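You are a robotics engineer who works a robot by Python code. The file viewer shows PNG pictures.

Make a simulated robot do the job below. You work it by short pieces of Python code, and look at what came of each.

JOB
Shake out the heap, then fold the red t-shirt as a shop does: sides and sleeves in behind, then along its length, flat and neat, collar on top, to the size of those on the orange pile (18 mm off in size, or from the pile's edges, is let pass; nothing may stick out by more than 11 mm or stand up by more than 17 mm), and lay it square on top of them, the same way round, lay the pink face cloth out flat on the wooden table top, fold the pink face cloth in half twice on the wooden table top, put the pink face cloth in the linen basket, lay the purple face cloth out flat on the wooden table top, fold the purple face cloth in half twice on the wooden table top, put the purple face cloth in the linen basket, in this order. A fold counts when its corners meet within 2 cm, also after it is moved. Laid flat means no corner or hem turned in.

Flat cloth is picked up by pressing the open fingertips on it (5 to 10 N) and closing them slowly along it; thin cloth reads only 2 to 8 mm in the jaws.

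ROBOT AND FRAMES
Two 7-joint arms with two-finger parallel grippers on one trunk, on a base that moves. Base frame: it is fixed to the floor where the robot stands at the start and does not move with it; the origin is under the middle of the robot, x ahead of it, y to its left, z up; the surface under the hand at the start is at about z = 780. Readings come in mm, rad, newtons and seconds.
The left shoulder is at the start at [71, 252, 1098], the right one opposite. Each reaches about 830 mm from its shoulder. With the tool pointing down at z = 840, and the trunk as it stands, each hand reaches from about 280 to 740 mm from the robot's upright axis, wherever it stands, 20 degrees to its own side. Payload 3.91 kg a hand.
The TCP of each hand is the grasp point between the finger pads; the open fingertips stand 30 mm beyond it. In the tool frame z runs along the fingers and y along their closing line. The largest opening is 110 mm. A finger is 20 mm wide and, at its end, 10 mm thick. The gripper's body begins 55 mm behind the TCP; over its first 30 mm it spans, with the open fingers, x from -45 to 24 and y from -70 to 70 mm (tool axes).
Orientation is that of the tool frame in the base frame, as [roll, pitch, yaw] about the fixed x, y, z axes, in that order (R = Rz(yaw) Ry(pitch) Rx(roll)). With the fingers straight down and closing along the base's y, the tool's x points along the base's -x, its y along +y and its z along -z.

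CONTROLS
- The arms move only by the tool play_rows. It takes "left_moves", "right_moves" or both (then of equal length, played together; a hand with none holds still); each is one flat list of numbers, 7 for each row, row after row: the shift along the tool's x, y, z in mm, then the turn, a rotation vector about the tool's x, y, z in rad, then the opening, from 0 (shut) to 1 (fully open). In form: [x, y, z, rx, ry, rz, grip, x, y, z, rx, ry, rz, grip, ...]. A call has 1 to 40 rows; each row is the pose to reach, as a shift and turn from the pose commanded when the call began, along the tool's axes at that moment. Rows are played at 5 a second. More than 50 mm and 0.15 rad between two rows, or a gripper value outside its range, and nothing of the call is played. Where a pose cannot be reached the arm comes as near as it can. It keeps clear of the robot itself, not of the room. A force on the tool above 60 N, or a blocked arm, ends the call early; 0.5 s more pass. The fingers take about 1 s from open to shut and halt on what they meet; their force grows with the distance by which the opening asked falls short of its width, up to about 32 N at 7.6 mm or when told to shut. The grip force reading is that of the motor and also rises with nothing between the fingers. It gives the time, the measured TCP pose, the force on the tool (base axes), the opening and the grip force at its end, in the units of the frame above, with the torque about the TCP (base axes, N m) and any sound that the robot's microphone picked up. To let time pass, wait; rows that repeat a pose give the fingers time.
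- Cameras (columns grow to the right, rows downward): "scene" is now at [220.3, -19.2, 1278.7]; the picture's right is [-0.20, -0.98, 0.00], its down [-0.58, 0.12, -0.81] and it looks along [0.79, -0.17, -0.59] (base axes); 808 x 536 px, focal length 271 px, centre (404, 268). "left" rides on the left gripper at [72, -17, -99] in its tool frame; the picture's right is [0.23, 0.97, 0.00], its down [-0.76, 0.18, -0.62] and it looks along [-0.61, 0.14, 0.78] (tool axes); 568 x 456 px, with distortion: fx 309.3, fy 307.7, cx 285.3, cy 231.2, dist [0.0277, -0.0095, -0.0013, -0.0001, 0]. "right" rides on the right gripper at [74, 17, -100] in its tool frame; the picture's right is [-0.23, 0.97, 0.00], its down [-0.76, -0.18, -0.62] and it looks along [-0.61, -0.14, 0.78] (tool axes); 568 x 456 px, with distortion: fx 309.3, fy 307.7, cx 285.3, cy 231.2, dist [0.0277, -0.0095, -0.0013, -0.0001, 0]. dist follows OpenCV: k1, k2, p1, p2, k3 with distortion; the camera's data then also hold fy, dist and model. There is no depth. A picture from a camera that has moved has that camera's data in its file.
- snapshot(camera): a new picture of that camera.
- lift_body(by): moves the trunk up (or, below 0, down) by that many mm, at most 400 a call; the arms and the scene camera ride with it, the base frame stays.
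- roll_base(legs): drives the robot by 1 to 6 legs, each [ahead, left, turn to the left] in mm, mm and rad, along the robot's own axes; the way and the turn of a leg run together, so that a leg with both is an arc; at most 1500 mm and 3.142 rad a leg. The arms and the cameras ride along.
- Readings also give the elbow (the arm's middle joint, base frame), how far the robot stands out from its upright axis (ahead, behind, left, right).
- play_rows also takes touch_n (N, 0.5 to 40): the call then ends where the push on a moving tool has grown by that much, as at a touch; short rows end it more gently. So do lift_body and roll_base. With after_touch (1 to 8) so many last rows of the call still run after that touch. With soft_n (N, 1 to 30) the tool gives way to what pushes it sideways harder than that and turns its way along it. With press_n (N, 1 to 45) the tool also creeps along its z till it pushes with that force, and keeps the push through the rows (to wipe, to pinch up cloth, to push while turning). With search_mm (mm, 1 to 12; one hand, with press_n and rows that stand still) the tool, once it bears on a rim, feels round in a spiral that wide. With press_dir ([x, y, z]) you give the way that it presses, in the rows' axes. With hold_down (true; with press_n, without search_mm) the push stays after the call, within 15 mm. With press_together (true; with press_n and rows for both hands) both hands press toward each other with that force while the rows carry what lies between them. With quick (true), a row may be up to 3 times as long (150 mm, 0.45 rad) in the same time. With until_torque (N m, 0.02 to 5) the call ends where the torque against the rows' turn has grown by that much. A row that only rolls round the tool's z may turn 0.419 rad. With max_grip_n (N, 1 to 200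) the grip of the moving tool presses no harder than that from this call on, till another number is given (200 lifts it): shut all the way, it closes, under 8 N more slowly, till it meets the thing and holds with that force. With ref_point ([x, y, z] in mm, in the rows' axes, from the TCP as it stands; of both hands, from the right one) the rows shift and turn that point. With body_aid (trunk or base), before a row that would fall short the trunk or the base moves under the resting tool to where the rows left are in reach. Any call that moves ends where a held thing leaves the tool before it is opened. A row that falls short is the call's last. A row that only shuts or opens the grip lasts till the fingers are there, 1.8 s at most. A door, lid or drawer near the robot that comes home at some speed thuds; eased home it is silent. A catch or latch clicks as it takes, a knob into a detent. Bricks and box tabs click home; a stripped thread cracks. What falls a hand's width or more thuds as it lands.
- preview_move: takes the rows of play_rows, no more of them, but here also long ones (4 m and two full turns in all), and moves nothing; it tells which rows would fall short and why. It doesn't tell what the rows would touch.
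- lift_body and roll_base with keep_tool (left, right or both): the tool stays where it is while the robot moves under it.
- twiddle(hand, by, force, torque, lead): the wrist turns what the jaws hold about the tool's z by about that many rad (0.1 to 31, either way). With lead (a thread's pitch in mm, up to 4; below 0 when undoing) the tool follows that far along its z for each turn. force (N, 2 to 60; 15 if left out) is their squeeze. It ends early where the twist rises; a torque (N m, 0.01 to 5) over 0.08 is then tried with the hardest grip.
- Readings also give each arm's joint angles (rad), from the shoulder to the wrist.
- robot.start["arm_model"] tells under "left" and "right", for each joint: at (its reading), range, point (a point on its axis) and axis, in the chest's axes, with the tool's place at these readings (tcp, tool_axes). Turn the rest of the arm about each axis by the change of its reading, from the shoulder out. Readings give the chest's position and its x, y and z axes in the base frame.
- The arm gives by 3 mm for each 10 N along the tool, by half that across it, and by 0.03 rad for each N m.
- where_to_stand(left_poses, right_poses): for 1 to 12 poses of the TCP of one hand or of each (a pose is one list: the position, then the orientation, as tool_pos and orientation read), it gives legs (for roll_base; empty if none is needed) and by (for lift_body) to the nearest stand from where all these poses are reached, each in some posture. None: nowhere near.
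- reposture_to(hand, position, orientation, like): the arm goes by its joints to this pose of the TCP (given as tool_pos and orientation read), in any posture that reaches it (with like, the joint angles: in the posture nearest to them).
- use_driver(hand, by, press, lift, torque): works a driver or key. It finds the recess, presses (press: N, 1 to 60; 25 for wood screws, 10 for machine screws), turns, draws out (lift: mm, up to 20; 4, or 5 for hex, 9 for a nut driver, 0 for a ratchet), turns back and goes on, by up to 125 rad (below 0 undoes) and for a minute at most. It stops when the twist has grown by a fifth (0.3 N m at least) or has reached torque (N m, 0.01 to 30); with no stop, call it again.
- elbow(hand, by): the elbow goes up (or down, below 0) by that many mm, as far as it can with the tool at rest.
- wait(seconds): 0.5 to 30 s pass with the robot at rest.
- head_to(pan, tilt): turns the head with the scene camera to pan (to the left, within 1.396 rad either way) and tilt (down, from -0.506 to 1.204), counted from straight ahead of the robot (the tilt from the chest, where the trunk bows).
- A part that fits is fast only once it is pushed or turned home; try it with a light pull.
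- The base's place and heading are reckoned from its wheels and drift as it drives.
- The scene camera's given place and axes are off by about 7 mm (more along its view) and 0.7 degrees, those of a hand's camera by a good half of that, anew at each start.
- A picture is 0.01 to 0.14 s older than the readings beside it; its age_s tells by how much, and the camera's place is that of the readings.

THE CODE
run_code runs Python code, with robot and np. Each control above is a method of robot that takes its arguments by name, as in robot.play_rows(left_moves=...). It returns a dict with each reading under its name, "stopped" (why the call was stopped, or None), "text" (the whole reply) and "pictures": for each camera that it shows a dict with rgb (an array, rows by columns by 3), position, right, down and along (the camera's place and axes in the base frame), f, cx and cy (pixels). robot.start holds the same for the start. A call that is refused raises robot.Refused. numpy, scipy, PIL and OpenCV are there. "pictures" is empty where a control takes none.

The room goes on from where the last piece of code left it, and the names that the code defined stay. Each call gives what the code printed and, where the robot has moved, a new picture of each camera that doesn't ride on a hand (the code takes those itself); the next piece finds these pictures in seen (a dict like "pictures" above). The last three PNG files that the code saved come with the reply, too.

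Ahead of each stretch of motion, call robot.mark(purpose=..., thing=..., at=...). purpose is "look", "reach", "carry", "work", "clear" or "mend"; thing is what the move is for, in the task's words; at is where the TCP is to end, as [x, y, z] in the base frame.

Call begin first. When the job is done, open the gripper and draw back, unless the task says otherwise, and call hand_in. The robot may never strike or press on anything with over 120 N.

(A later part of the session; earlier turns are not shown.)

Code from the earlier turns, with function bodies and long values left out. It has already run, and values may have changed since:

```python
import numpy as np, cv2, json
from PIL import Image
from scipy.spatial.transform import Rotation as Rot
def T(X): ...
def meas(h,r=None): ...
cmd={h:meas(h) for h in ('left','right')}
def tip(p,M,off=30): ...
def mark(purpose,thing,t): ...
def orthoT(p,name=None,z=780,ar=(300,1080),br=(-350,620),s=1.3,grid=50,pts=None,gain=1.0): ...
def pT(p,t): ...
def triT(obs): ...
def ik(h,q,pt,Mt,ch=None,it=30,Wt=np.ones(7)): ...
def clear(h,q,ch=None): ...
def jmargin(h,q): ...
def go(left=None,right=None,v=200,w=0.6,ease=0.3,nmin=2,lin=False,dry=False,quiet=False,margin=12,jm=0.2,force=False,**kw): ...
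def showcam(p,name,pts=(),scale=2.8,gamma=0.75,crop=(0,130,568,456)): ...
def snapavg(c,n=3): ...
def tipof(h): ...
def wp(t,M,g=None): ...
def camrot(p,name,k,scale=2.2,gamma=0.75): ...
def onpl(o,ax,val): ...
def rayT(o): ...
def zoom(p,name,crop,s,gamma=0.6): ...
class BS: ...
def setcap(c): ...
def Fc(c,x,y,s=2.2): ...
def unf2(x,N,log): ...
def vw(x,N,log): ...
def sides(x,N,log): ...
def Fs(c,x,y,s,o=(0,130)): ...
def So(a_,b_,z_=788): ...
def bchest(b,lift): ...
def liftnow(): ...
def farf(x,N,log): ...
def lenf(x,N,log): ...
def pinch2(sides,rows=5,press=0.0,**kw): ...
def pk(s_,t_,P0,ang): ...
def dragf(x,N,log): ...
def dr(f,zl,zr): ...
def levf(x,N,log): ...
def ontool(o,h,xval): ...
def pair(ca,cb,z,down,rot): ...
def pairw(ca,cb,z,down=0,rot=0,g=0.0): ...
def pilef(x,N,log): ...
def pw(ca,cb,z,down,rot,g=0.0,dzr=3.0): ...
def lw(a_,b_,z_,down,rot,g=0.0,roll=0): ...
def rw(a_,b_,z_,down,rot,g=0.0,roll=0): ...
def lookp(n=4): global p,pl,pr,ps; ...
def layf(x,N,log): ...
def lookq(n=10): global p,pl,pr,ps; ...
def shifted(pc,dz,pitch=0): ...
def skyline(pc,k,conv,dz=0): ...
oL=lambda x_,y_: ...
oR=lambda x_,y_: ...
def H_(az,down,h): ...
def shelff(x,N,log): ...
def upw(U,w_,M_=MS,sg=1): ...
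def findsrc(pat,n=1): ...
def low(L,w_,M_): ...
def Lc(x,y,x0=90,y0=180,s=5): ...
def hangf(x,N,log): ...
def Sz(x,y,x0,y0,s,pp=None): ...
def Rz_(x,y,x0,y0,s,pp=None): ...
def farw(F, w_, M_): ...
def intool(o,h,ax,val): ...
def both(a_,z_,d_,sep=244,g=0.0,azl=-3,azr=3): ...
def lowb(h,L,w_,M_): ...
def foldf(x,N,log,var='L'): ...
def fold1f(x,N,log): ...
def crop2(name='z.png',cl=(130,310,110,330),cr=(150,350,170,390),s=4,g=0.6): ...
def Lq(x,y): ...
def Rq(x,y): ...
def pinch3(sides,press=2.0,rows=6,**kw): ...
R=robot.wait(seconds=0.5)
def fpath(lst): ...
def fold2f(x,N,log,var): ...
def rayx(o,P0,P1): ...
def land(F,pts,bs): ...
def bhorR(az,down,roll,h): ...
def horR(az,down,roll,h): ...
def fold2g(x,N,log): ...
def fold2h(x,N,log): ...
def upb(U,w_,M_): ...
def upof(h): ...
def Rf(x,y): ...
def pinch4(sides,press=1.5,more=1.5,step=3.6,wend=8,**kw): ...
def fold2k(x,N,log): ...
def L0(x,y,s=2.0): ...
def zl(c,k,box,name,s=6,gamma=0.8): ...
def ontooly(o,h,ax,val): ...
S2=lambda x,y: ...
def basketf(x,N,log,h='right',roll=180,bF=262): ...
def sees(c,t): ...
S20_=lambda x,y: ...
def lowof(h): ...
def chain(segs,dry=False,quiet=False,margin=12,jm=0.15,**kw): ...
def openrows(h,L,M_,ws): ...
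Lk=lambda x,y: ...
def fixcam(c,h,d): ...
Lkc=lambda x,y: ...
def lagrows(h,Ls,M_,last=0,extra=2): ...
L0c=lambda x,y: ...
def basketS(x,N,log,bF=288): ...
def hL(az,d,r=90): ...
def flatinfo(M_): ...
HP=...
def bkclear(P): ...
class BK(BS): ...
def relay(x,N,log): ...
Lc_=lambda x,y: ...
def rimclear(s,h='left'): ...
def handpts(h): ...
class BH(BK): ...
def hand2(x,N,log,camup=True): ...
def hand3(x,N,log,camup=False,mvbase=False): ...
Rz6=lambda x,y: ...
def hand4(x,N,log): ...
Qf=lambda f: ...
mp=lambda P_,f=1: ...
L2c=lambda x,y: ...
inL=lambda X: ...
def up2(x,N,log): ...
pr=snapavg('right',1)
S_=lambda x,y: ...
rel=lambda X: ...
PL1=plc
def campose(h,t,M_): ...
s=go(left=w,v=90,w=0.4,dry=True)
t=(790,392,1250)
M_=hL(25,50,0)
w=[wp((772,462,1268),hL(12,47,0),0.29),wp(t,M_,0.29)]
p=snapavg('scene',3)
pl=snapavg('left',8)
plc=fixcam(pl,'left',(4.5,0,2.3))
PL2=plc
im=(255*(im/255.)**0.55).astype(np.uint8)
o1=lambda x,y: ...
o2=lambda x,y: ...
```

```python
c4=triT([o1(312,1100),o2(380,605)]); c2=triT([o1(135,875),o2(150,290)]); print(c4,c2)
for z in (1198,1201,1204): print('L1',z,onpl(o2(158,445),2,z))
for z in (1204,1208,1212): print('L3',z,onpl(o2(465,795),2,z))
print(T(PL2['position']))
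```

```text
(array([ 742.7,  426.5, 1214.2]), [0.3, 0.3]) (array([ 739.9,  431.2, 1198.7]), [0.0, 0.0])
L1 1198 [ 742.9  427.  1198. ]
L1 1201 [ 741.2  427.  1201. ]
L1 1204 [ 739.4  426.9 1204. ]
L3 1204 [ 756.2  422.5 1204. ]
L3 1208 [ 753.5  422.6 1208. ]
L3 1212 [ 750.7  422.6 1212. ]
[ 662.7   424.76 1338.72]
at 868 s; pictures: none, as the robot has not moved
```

```python
os_=lambda x,y:(p,290+(x+0.5)/14-0.5,205+(y+0.5)/14-0.5)
f2=lambda x,y:(PL2,(x+0.5)/2-0.5,(y+0.5)/2-0.5)
print(triT([os_(878,385),f2(724,328)]),triT([os_(965,505),f2(648,338)]))
for z in (1205,1210,1215,1220,1225): print(z,onpl(f2(724,328),2,z),onpl(f2(648,338),2,z),onpl(os_(878,385),2,z),onpl(os_(965,505),2,z))
im=pl['rgb'][90:190,260:390]; im=(255*(im/255.)**1.0).astype(np.uint8)
Image.fromarray(cv2.resize(im,None,fx=9,fy=9,interpolation=cv2.INTER_CUBIC)).save('z.png'); print(T(p['position']))
```

```text
(array([ 890.1,  430.2, 1219.7]), [0.3, 0.3]) (array([ 881.3,  410.8, 1198.8]), [1.0, 1.0])
1205 [ 917.7  431.  1205. ] [ 870.1  411.9 1205. ] [ 936.9  449.8 1205. ] [ 866.4  404.2 1205. ]
1210 [ 908.2  430.8 1210. ] [ 862.3  412.4 1210. ] [ 921.3  443.2 1210. ] [ 852.3  398.6 1210. ]
1215 [ 898.6  430.5 1215. ] [ 854.6  412.8 1215. ] [ 905.7  436.6 1215. ] [ 838.2  393.  1215. ]
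1220 [ 889.1  430.3 1220. ] [ 846.8  413.3 1220. ] [ 890.1  430.  1220. ] [ 824.1  387.3 1220. ]
1225 [ 879.6  430.1 1225. ] [ 839.1  413.8 1225. ] [ 874.5  423.4 1225. ] [ 810.   381.7 1225. ]
[ 216.74  145.48 1435.61]
at 868 s; pictures: z.png
```

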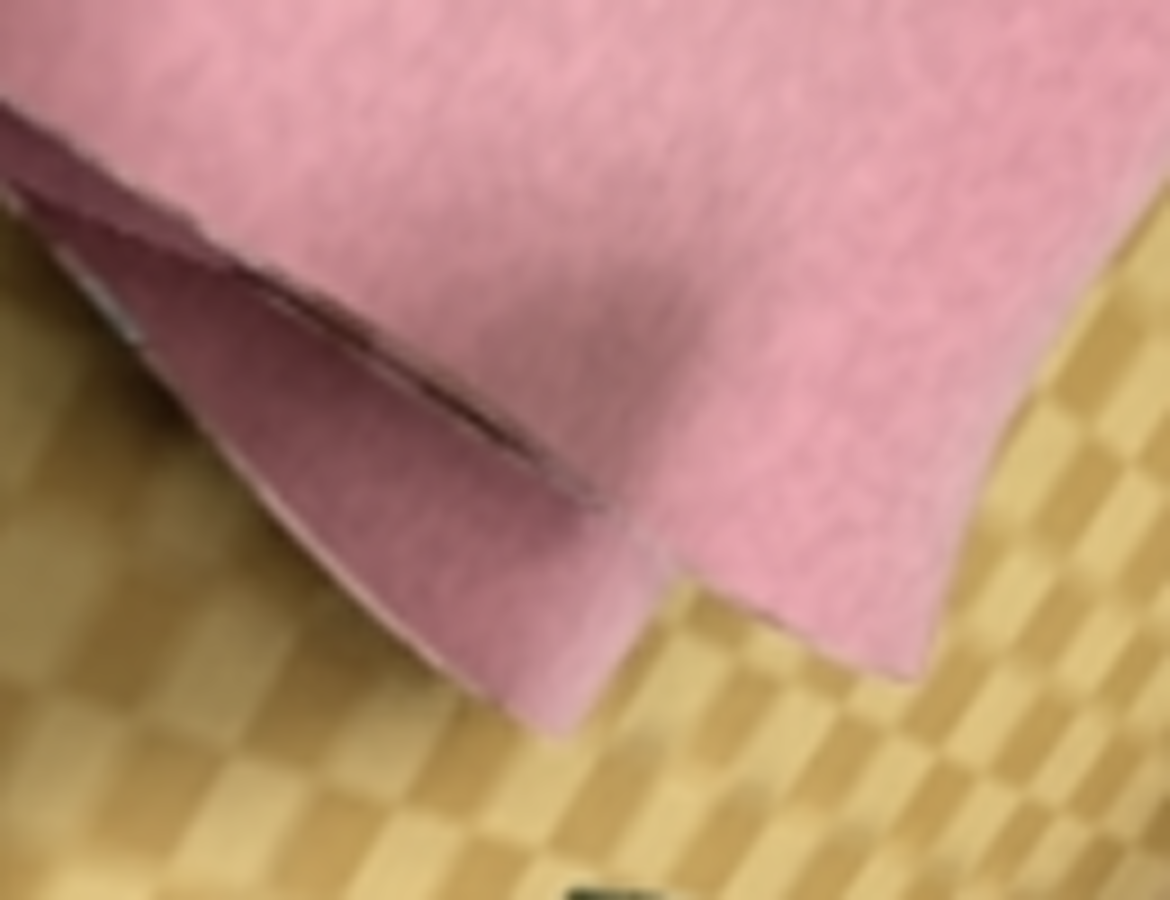

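```python
def campix(h,t,M_,X):
    p0,M0=meas(h); c0=PL2 if h=='left' else pr
    # point in the present camera's frame that is placed as X would be from the new pose
    Xt=M_.T@(np.array(X,float)-tip(t,M_)); return pT(c0,p0+M0@Xt)
res=[]
X3=np.array([750,425,1206.]); d2=X3-T(PL2['position']); d2/=np.linalg.norm(d2)
q0=np.array(R['left_joint angles'])
for az in (35,45,55):
  for d in (42,50,58):
    for a_ in (760,780,800):
      for b_ in (340,365,390):
        for z_ in (1260,1280):
            t=(a_,b_,z_); M_=hL(az,d,0); uv=campix('left',t,M_,X3)
            if not(15<uv[0]<550 and 12<uv[1]<170): continue
            c=campose('left',t,M_); dd=X3-c; L_=np.linalg.norm(dd); dd/=L_
            k=(1248-c[2])/dd[2]; Xr=c+k*dd; vis=Xr[0]-(713-(Xr[1]-440)*0.059)
            rc=bkclear(tip(t,M_)+HP@M_.T).min()
            q,e=ik('left',q0,tip(t,M_),M_); jm_=jmargin('left',q)[0]
            if vis>2 and rc>14 and jm_>0.12 and e<1: res.append((round(np.degrees(np.arccos(dd@d2)),1),az,d,t,uv.round().tolist(),round(L_),round(vis),round(rc),round(jm_,2),c.round().tolist()))
for x in sorted(res,reverse=True)[:12]: print(x)
```

```text
(np.float64(35.6), 55, 42, (760, 340, 1280), [288.0, 41.0], 227, 2, 37, 0.14, [640.0, 293.0, 1354.0])
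(np.float64(34.8), 55, 50, (760, 340, 1260), [330.0, 56.0], 214, 3, 32, 0.16, [646.0, 303.0, 1348.0])
(np.float64(34.2), 55, 42, (780, 365, 1260), [277.0, 43.0], 189, 4, 16, 0.25, [660.0, 318.0, 1334.0])
(np.float64(31.6), 55, 42, (780, 365, 1280), [252.0, 32.0], 203, 9, 36, 0.14, [660.0, 318.0, 1354.0])
(np.float64(29.0), 55, 50, (760, 365, 1260), [300.0, 80.0], 201, 4, 31, 0.13, [646.0, 328.0, 1348.0])
(np.float64(28.1), 45, 42, (780, 365, 1260), [265.0, 31.0], 181, 3, 16, 0.2, [653.0, 340.0, 1334.0])
(np.float64(27.5), 55, 42, (780, 390, 1260), [245.0, 72.0], 176, 5, 16, 0.23, [660.0, 343.0, 1334.0])
(np.float64(26.7), 55, 50, (760, 365, 1280), [280.0, 69.0], 216, 8, 51, 0.17, [646.0, 328.0, 1368.0])
(np.float64(26.7), 45, 58, (760, 340, 1260), [341.0, 39.0], 206, 8, 50, 0.14, [651.0, 332.0, 1360.0])
(np.float64(25.6), 45, 42, (780, 365, 1280), [238.0, 20.0], 196, 7, 36, 0.2, [653.0, 340.0, 1354.0])
(np.float64(25.2), 55, 42, (780, 390, 1280), [220.0, 59.0], 191, 9, 36, 0.26, [660.0, 343.0, 1354.0])
(np.float64(24.9), 45, 58, (760, 340, 1280), [321.0, 31.0], 221, 11, 69, 0.15, [651.0, 332.0, 1380.0])
at 868 s; pictures: none, as the robot has not moved
```

```python
t=(782,358,1266); M_=hL(53,44,0)
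s=go(left=[wp(t,M_,0.29)],v=90,w=0.5,dry=True); print(rimclear(s),campix('left',t,M_,X3))
mark('look','pink face cloth',t)
go(left=[wp(t,M_,0.29)],v=90,w=0.5,margin=-8,jm=0.1)
p=snapavg('scene',3); pl=snapavg('left',10); plc=fixcam(pl,'left',(4.5,0,2.3)); PL3=plc
camrot(pl,'l.png',0,2.0,0.75); u,v=pT(PL3,X3); print(u,v); x3,y3=int(u)-40,max(0,int(v)-35)
im=pl['rgb'][y3:y3+80,x3:x3+90]; im=(255*(im/255.)**0.55).astype(np.uint8)
Image.fromarray(cv2.resize(im,None,fx=13,fy=13,interpolation=cv2.INTER_CUBIC)).save('z.png')
o3=lambda x,y:(PL3,x3+(x+0.5)/13-0.5,y3+(y+0.5)/13-0.5)
```

```text
sim left ikerr 0.1 jm 0.21 j4 {'shelf': (79, 'body'), 'basket': (-1, 'body')} q [ 1.95 -0.15 -0.51  0.41 -0.18 -1.72 -0.53] elb [ 416.  320. 1299.]
7 rows: every row is in reach
23.7 [279.09  26.01]
  sim left ikerr 0.1 jm 0.21 j4 {'shelf': (79, 'body'), 'basket': (-1, 'body')} q [ 1.95 -0.15 -0.51  0.41 -0.18 -1.72 -0.53] elb [ 416.  320. 1299.]
left joints allow a turn about the tool's z of: [2.443, -3.491]|stops so far: 6
t 869.9 stopped None
  left [ 769.   341.8 1285.8] z [ 0.43  0.58 -0.7 ] y [0.42 0.56 0.72] w 32.0 gf 0.1 F [-0.2 -1.1  0.4] elb [ 416.  318. 1301.] q [ 1.96 -0.15 -0.51  0.4  -0.18 -1.72 -0.52]
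  right [ 593.9 -102.7 1022.2] z [ 0.15  0.4  -0.9 ] y [-0.51  0.81  0.27] w 42.2 gf 0.2 F [0.9 0.1 0.1] elb [ 319. -349. 1121.] q [ 1.28  0.82 -0.91  1.68  1.44 -1.45  0.2 ]
278.6725097486933 30.062490657930454
at 870 s; pictures: scene, l.png, z.png
```

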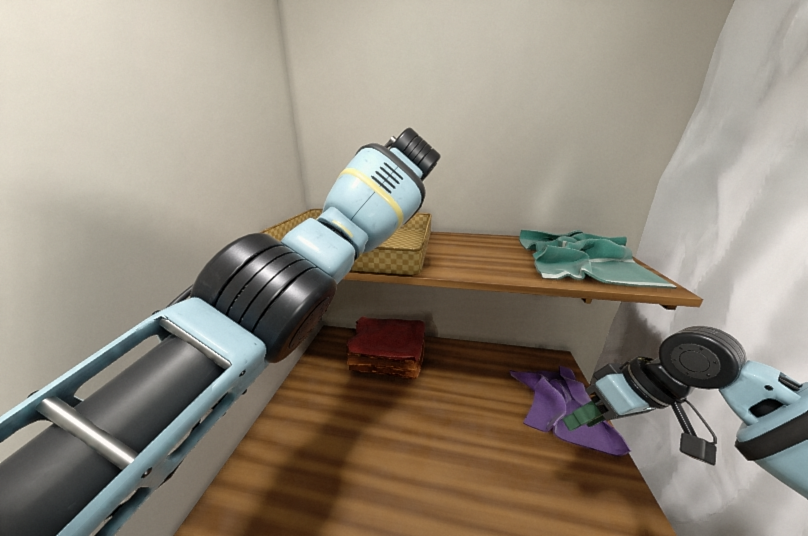

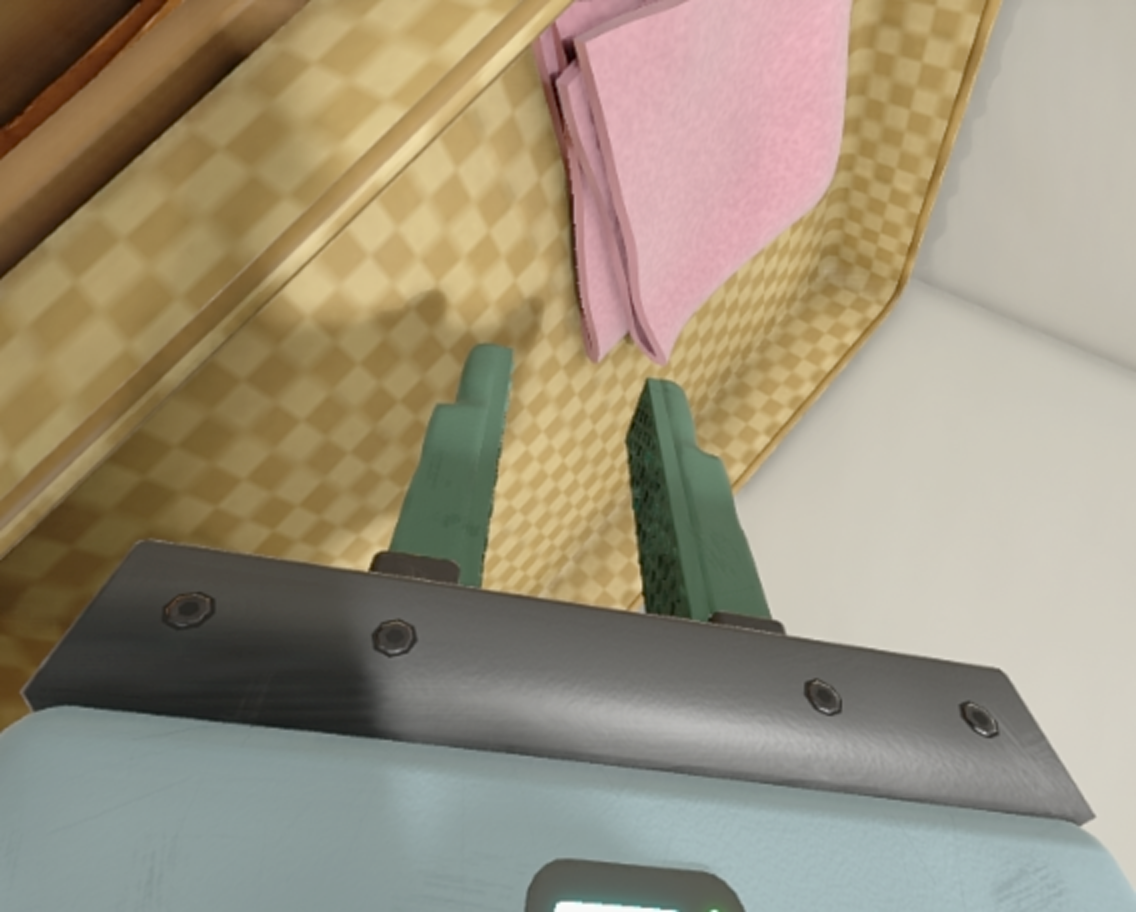

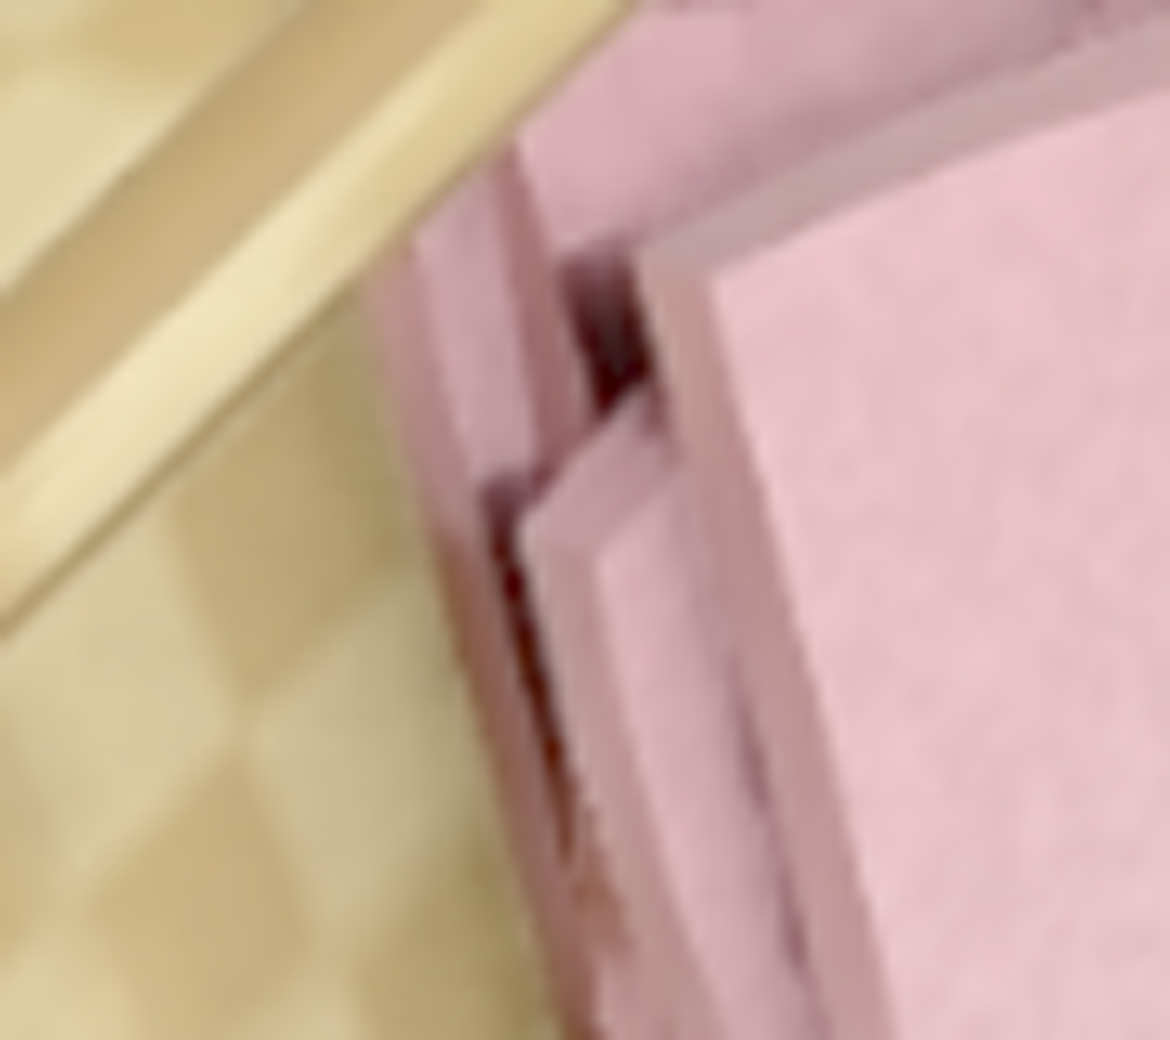

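```python
c4=triT([o1(312,1100),o2(380,605),o3(678,268)]); c4b=triT([o2(380,605),o3(678,268)]); c3=triT([o2(465,795),o3(558,545)]); print(c4,c4b,c3)
def trline(o,oa,ob):
    X0,d=rayT(o); Y0,da=rayT(oa); _,db=rayT(ob); n=np.cross(da,db); return (X0+d*((Y0-X0)@n)/(d@n)).round(1)
c1=trline(o2(158,445),o3(385,250),o3(450,540)); c2=trline(o2(152,292),o3(500,160),o3(560,420)); print(c1,c2)
f3=lambda x,y:(PL3,(x+0.5)/2-0.5,(y+0.5)/2-0.5)
print(triT([f2(722,326),f3(661,360)]),triT([f2(646,337),f3(596,358)]))
C=np.array([c1,c2,c3[0],c4b[0]]); print(np.linalg.norm(C[:,None]-C[None],axis=2).round(1))
```

```text
(array([ 743. ,  426.5, 1214.5]), [0.6, 0.1, 0.7]) (array([ 743.1,  426.4, 1214.8]), [0.4, 0.4]) (array([ 753.7,  422.6, 1208.2]), [0.3, 0.3])
[ 744.   427.1 1195.9] [ 739.6  431.2 1199.5]
(array([ 886. ,  430.5, 1219.9]), [0.5, 0.5]) (array([ 878.7,  411.2, 1198.3]), [0.1, 0.1])
[[ 0.   7.  16.3 18.9]
 [ 7.   0.  18.7 16.4]
 [16.3 18.7  0.  13.1]
 [18.9 16.4 13.1  0. ]]
at 870 s; pictures: none, as the robot has not moved
```

```python
FP=np.array([[sx*wx,sy*wy,zz] for zz,wx,wy in [(10,10,11),(0,11,15),(-12,12,18),(-25,13,21),(-40,14,24),(-52,14,24)] for sx in (-1,0,1) for sy in (-1,0,1)],float)
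def rimd(P):
    a_=P[...,0]+(P[...,1]-428)*0.059; z_=P[...,2]
    A0=np.array([708,1245.]);A1=np.array([731,1196.]); Q=np.stack([a_,z_],-1); u=np.clip((Q-A0)@(A1-A0)/((A1-A0)@(A1-A0)),0,1)
    return np.linalg.norm(Q-(A0+u[...,None]*(A1-A0)),axis=-1)-4
HD=np.array([[x,y,z] for x in np.linspace(-24,24,5) for y in np.linspace(-70,70,15) for z in (-55,-70,-85,-110)]+[[x,y,z] for x in (-35,-45) for y in np.linspace(-27,27,5) for z in (-55,-70,-85)],float)
q0=np.array(R['left_joint angles']); res=[]
for az in (10,25,40,53):
  for d in (48,55,62,68):
    for r in (0,30,60,90,-45,-90):
        M_=hL(az,d,r); t=(757,450,1215); p_=tip(t,M_)
        q,e=ik('left',q0,p_,M_); jm_=jmargin('left',q)[0]; cl=clear('left',q)
        rc=rimd(p_+HD@M_.T).min(); fc=rimd(p_+FP@M_.T).min()
        if e<1.5 and jm_>0.12 and rc>8 and fc>5: res.append((az,d,r,round(rc),round(fc),round(jm_,2),round(cl['wall'][0]),round(Rot.from_matrix(cmd['left'][1].T@M_).magnitude(),2),M_[2,0].round(2)))
for x in res: print(x)
```

```text
(10, 55, 90, 24, 6, 0.34, -7, 2.19, np.float64(0.57))
(10, 55, -90, 24, 6, 0.21, 92, 1.1, np.float64(-0.57))
(10, 62, 0, 29, 6, 0.16, 48, 0.81, np.float64(-0.0))
(10, 62, 60, 29, 5, 0.3, 10, 1.73, np.float64(0.41))
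(10, 62, 90, 29, 12, 0.24, 21, 2.22, np.float64(0.47))
(10, 62, -90, 30, 12, 0.16, 90, 1.08, np.float64(-0.47))
(10, 68, 0, 33, 12, 0.19, 48, 0.85, np.float64(-0.0))
(10, 68, 30, 33, 10, 0.16, 57, 1.29, np.float64(0.19))
(10, 68, 60, 33, 11, 0.24, 38, 1.76, np.float64(0.32))
(10, 68, 90, 33, 17, 0.16, 57, 2.26, np.float64(0.37))
(10, 68, -45, 32, 11, 0.13, 103, 0.59, np.float64(-0.26))
(10, 68, -90, 36, 17, 0.13, 88, 1.08, np.float64(-0.37))
(25, 62, 0, 24, 6, 0.18, 42, 0.58, np.float64(0.0))
(25, 62, 30, 24, 5, 0.2, 38, 1.01, np.float64(0.23))
(25, 62, 60, 25, 5, 0.22, 33, 1.5, np.float64(0.41))
(25, 62, 90, 24, 11, 0.25, 27, 2.0, np.float64(0.47))
(25, 62, -45, 20, 7, 0.16, 111, 0.57, np.float64(-0.33))
(25, 62, -90, 30, 11, 0.17, 104, 1.24, np.float64(-0.47))
(25, 68, 0, 29, 11, 0.13, 85, 0.64, np.float64(0.0))
(25, 68, 30, 29, 11, 0.19, 59, 1.05, np.float64(0.19))
(25, 68, 60, 31, 11, 0.16, 66, 1.53, np.float64(0.32))
(25, 68, 90, 29, 15, 0.23, 51, 2.03, np.float64(0.37))
(25, 68, -45, 27, 13, 0.14, 106, 0.61, np.float64(-0.26))
(40, 62, 0, 16, 7, 0.15, 118, 0.39, np.float64(0.0))
(40, 62, 30, 20, 10, 0.14, 96, 0.78, np.float64(0.23))
(40, 62, 60, 21, 7, 0.18, 58, 1.27, np.float64(0.41))
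(40, 62, 90, 20, 10, 0.2, 55, 1.78, np.float64(0.47))
(40, 62, -45, 13, 13, 0.17, 119, 0.69, np.float64(-0.33))
(40, 68, 0, 22, 12, 0.16, 111, 0.48, np.float64(0.0))
(40, 68, 30, 28, 15, 0.15, 88, 0.83, np.float64(0.19))
(40, 68, 60, 28, 13, 0.18, 82, 1.3, np.float64(0.32))
(40, 68, 90, 28, 14, 0.2, 78, 1.8, np.float64(0.37))
(53, 55, 30, 10, 7, 0.17, 128, 0.56, np.float64(0.29))
(53, 55, 60, 10, 6, 0.16, 118, 1.06, np.float64(0.5))
(53, 55, 90, 11, 6, 0.13, 128, 1.58, np.float64(0.57))
(53, 55, -90, 22, 6, 0.17, 142, 1.58, np.float64(-0.57))
(53, 62, 0, 8, 10, 0.14, 141, 0.31, np.float64(-0.0))
(53, 62, 30, 18, 13, 0.16, 115, 0.61, np.float64(0.23))
(53, 62, 60, 17, 11, 0.15, 104, 1.09, np.float64(0.41))
(53, 62, 90, 20, 12, 0.13, 105, 1.6, np.float64(0.47))
(53, 68, 0, 19, 15, 0.15, 131, 0.42, np.float64(0.0))
(53, 68, 30, 25, 16, 0.15, 104, 0.67, np.float64(0.19))
(53, 68, 60, 25, 16, 0.16, 92, 1.12, np.float64(0.32))
(53, 68, 90, 28, 15, 0.16, 100, 1.61, np.float64(0.37))
(53, 68, -45, 24, 22, 0.15, 116, 0.88, np.float64(-0.26))
(53, 68, -90, 36, 15, 0.15, 123, 1.61, np.float64(-0.37))
at 870 s; pictures: none, as the robot has not moved
```

```python
Mp=hL(45,66,0); w=[wp((772,420,1262),hL(48,58,0),0.1),wp((764,454,1237),Mp,0)]
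s=go(left=w,v=90,w=0.45,dry=True); print(min(rimd(p_+HD@M_.T).min() for p_,M_,_ in s['left']),min(rimd(p_+FP@M_.T).min() for p_,M_,_ in s['left']))
mark('mend','pink face cloth',(764,454,1216))
go(left=w,v=90,w=0.45,margin=-25,jm=0.1)
pl=snapavg('left',5); plc=fixcam(pl,'left',(4.5,0,2.3)); PL4=plc
camrot(pl,'l.png',0,2.0,0.75); orthoT(plc,'o.png',z=1210,ar=(690,900),br=(360,580),s=5,grid=20)
```

```text
sim left ikerr 0.1 jm 0.16 j4 {'basket': (0, 'body')} q [ 1.98  0.06 -0.32  0.37  0.04 -1.78 -0.84] elb [ 419.  396. 1312.]
8 rows: every row is in reach
27.752367010236377 29.549474346157318
  sim left ikerr 0.1 jm 0.16 j4 {'basket': (0, 'body')} q [ 1.98  0.06 -0.32  0.37  0.04 -1.78 -0.84] elb [ 419.  396. 1312.]
left joints allow a turn about the tool's z of: [2.269, -3.84]|stops so far: 6
t 871.9 stopped None
  left [ 754.8  445.9 1264.1] z [ 0.28  0.28 -0.92] y [0.65 0.65 0.4 ] w 0.0 gf 24.3 F [-0.1 -1.   0.7] elb [ 419.  396. 1312.] q [ 1.98  0.07 -0.31  0.37  0.03 -1.78 -0.85]
  right [ 593.9 -102.9 1022.5] z [ 0.15  0.4  -0.9 ] y [-0.51  0.81  0.27] w 42.2 gf 0.0 F [ 1.1 -0.1  0.2] elb [ 319. -349. 1121.] q [ 1.28  0.82 -0.91  1.68  1.44 -1.45  0.2 ]
at 872 s; pictures: scene, l.png, o.png
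```

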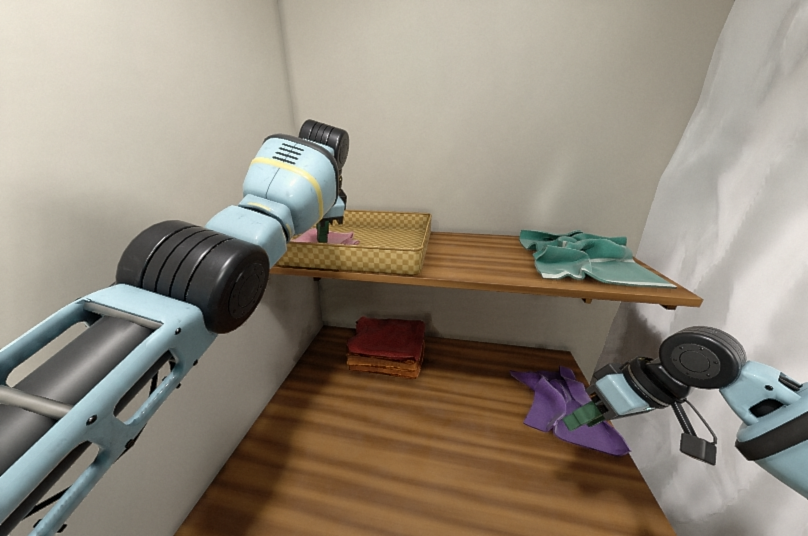

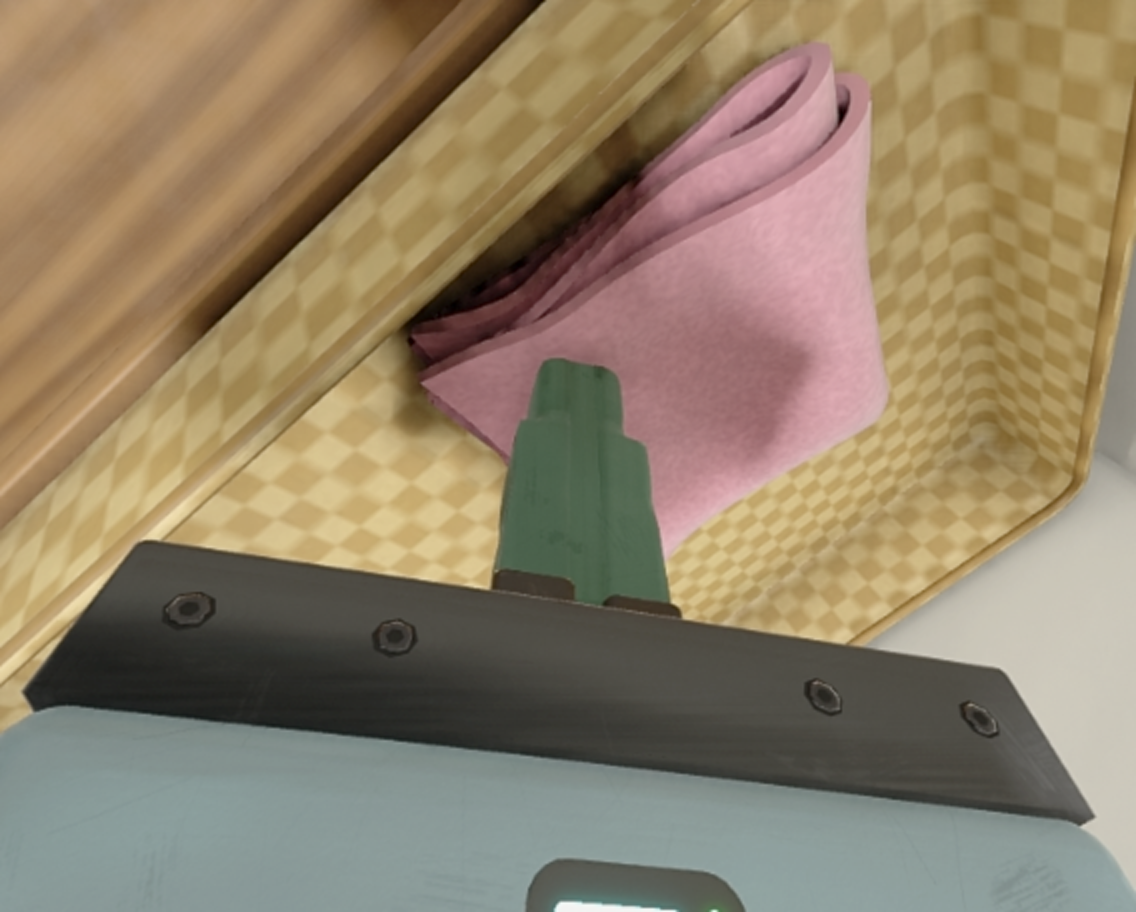

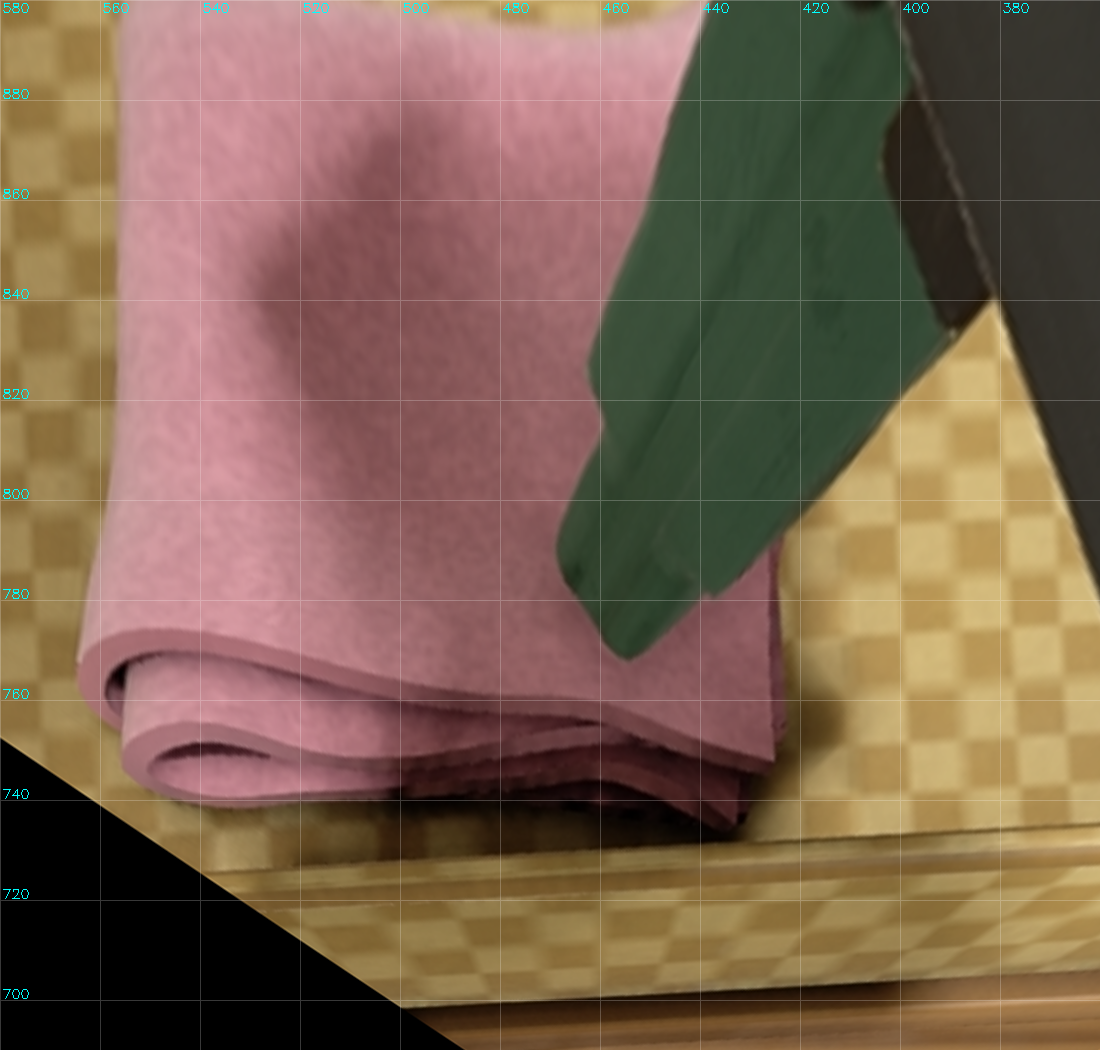

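```python
mark('mend','pink face cloth',(764,455,1210))
go(left=[wp((764,455,1209),Mp,0)],v=25,ease=0.01,touch_n=1.5,margin=-40,jm=0.1)
print(tipof('left'))
pl=snapavg('left',3); PL5=fixcam(pl,'left',(4.5,0,2.3)); camrot(pl,'l5.png',0,2.0,0.75)
t=tipof('left'); mark('clear','pink face cloth',(764,454,1237))
go(left=[wp((764,454,1237),Mp,0)],v=60,margin=-40,jm=0.1)
pl=snapavg('left',8); plc=fixcam(pl,'left',(4.5,0,2.3)); PL6=plc
ims=[(255*(c['rgb'][135:225,190:290]/255.)**0.5).astype(np.uint8) for c in (PL4,PL6)]
Image.fromarray(cv2.resize(np.hstack(ims),None,fx=8,fy=8,interpolation=cv2.INTER_CUBIC)).save('z.png'); orthoT(plc,'o.png',z=1210,ar=(690,900),br=(360,580),s=5,grid=20)
```

```text
sim left ikerr 0.2 jm 0.17 j6 {'shelf': (63, 'body'), 'basket': (-11, 'body')} q [ 1.85  0.09 -0.31  0.56  0.03 -1.84 -0.83] elb [ 426.  406. 1270.]
left joints allow a turn about the tool's z of: [2.269, -4.014]|stops so far: 6|stopped in row 6 (left hand): the force on the tool changed by as much as was asked; the commanded pose now lies on the row's line, as far along as the tool got
t 873.8 stopped stopped in row 6 (left hand): the force on the tool changed by as much as was asked; the commanded pose now lies on the row's line, as far along as the tool got
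  left [ 754.2  446.9 1241.3] z [ 0.28  0.29 -0.91] y [0.65 0.65 0.41] w 0.0 gf 24.4 F [ 0.2 -1.   2.4] elb [ 426.  405. 1274.] q [ 1.87  0.09 -0.31  0.55  0.03 -1.84 -0.83]
  right [ 593.8 -102.8 1022. ] z [ 0.15  0.4  -0.9 ] y [-0.51  0.81  0.27] w 42.2 gf 0.0 F [1.  0.1 0.3] elb [ 319. -349. 1121.] q [ 1.28  0.82 -0.91  1.68  1.44 -1.45  0.2 ]
[ 762.8   455.54 1213.89]
  sim left ikerr 0.1 jm 0.16 j4 {'shelf': (71, 'body'), 'basket': (-6, 'body')} q [ 1.99  0.06 -0.31  0.36  0.03 -1.78 -0.85] elb [ 419.  395. 1313.]
left joints allow a turn about the tool's z of: [2.094, -3.84]|stops so far: 6
t 875.0 stopped None
  left [ 756.2  445.6 1263.7] z [ 0.28  0.29 -0.91] y [0.65 0.65 0.4 ] w 0.0 gf 24.5 F [ 0.  -0.7  0.2] elb [ 418.  394. 1317.] q [ 2.    0.06 -0.31  0.33  0.03 -1.77 -0.85]
  right [ 594.  -102.7 1022.2] z [ 0.15  0.4  -0.9 ] y [-0.51  0.81  0.27] w 42.2 gf 0.0 F [0.7 0.4 0.1] elb [ 319. -349. 1121.] q [ 1.28  0.82 -0.91  1.68  1.44 -1.45  0.2 ]
at 875 s; pictures: scene, l5.png, z.png, o.png
```

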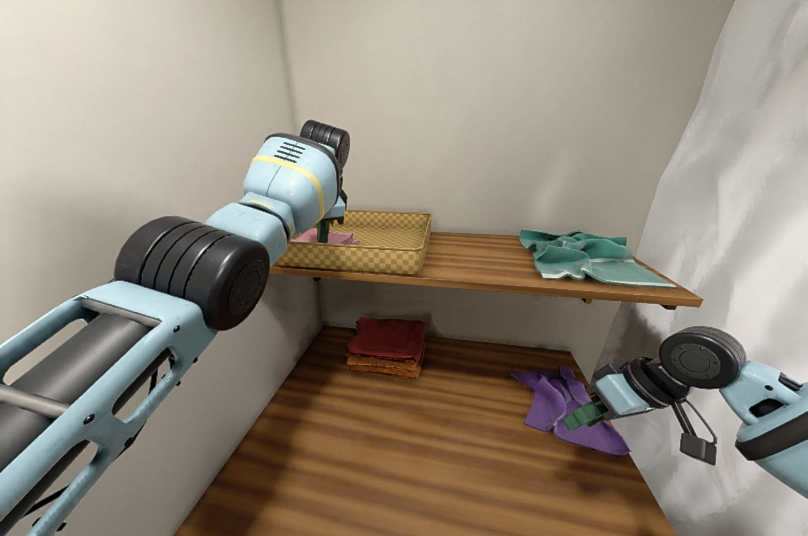

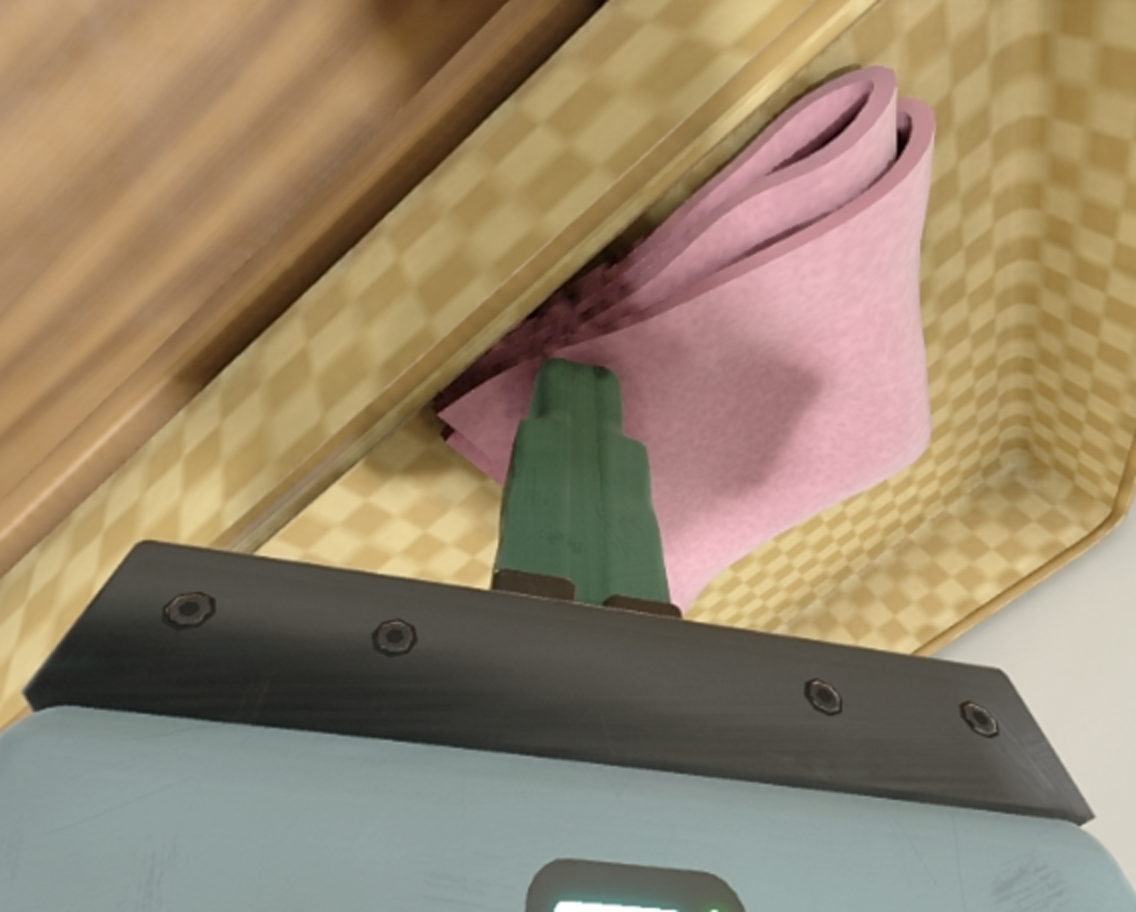

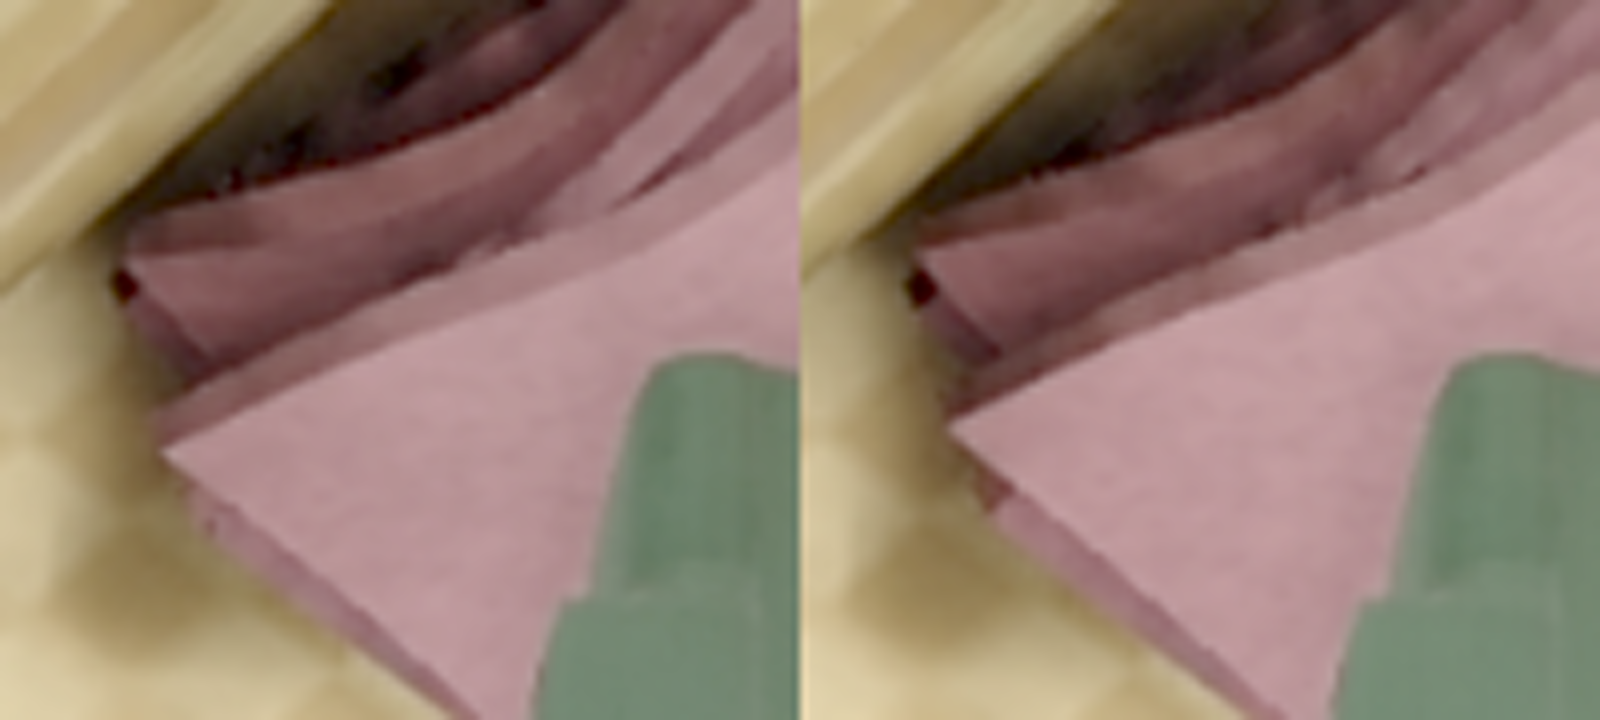

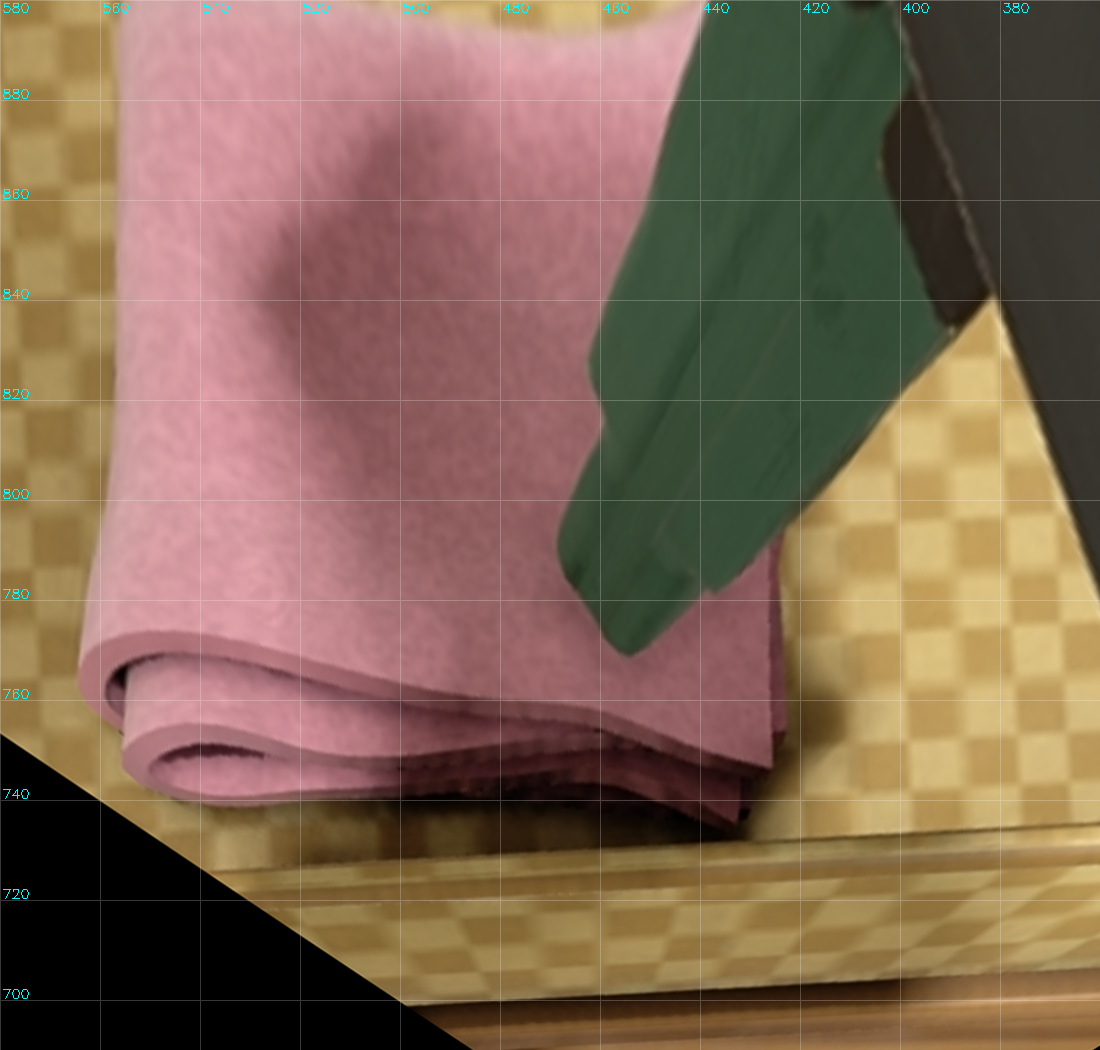

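```python
p=snapavg('scene',8); pr=snapavg('right',6); PS7=p; PR7=pr
zoom(p,'z.png',(495,350,645,470),9,0.6)
showcam(pr,'r.png',crop=(0,0,568,456),scale=2)
orthoT(p,'o.png',z=785,ar=(640,1060),br=(-400,0),s=2.6,grid=50,gain=1.5)
print(T(pr['position']))
```

```text
[ 508.25 -155.84 1091.49]
at 875 s; pictures: z.png, r.png, o.png
```

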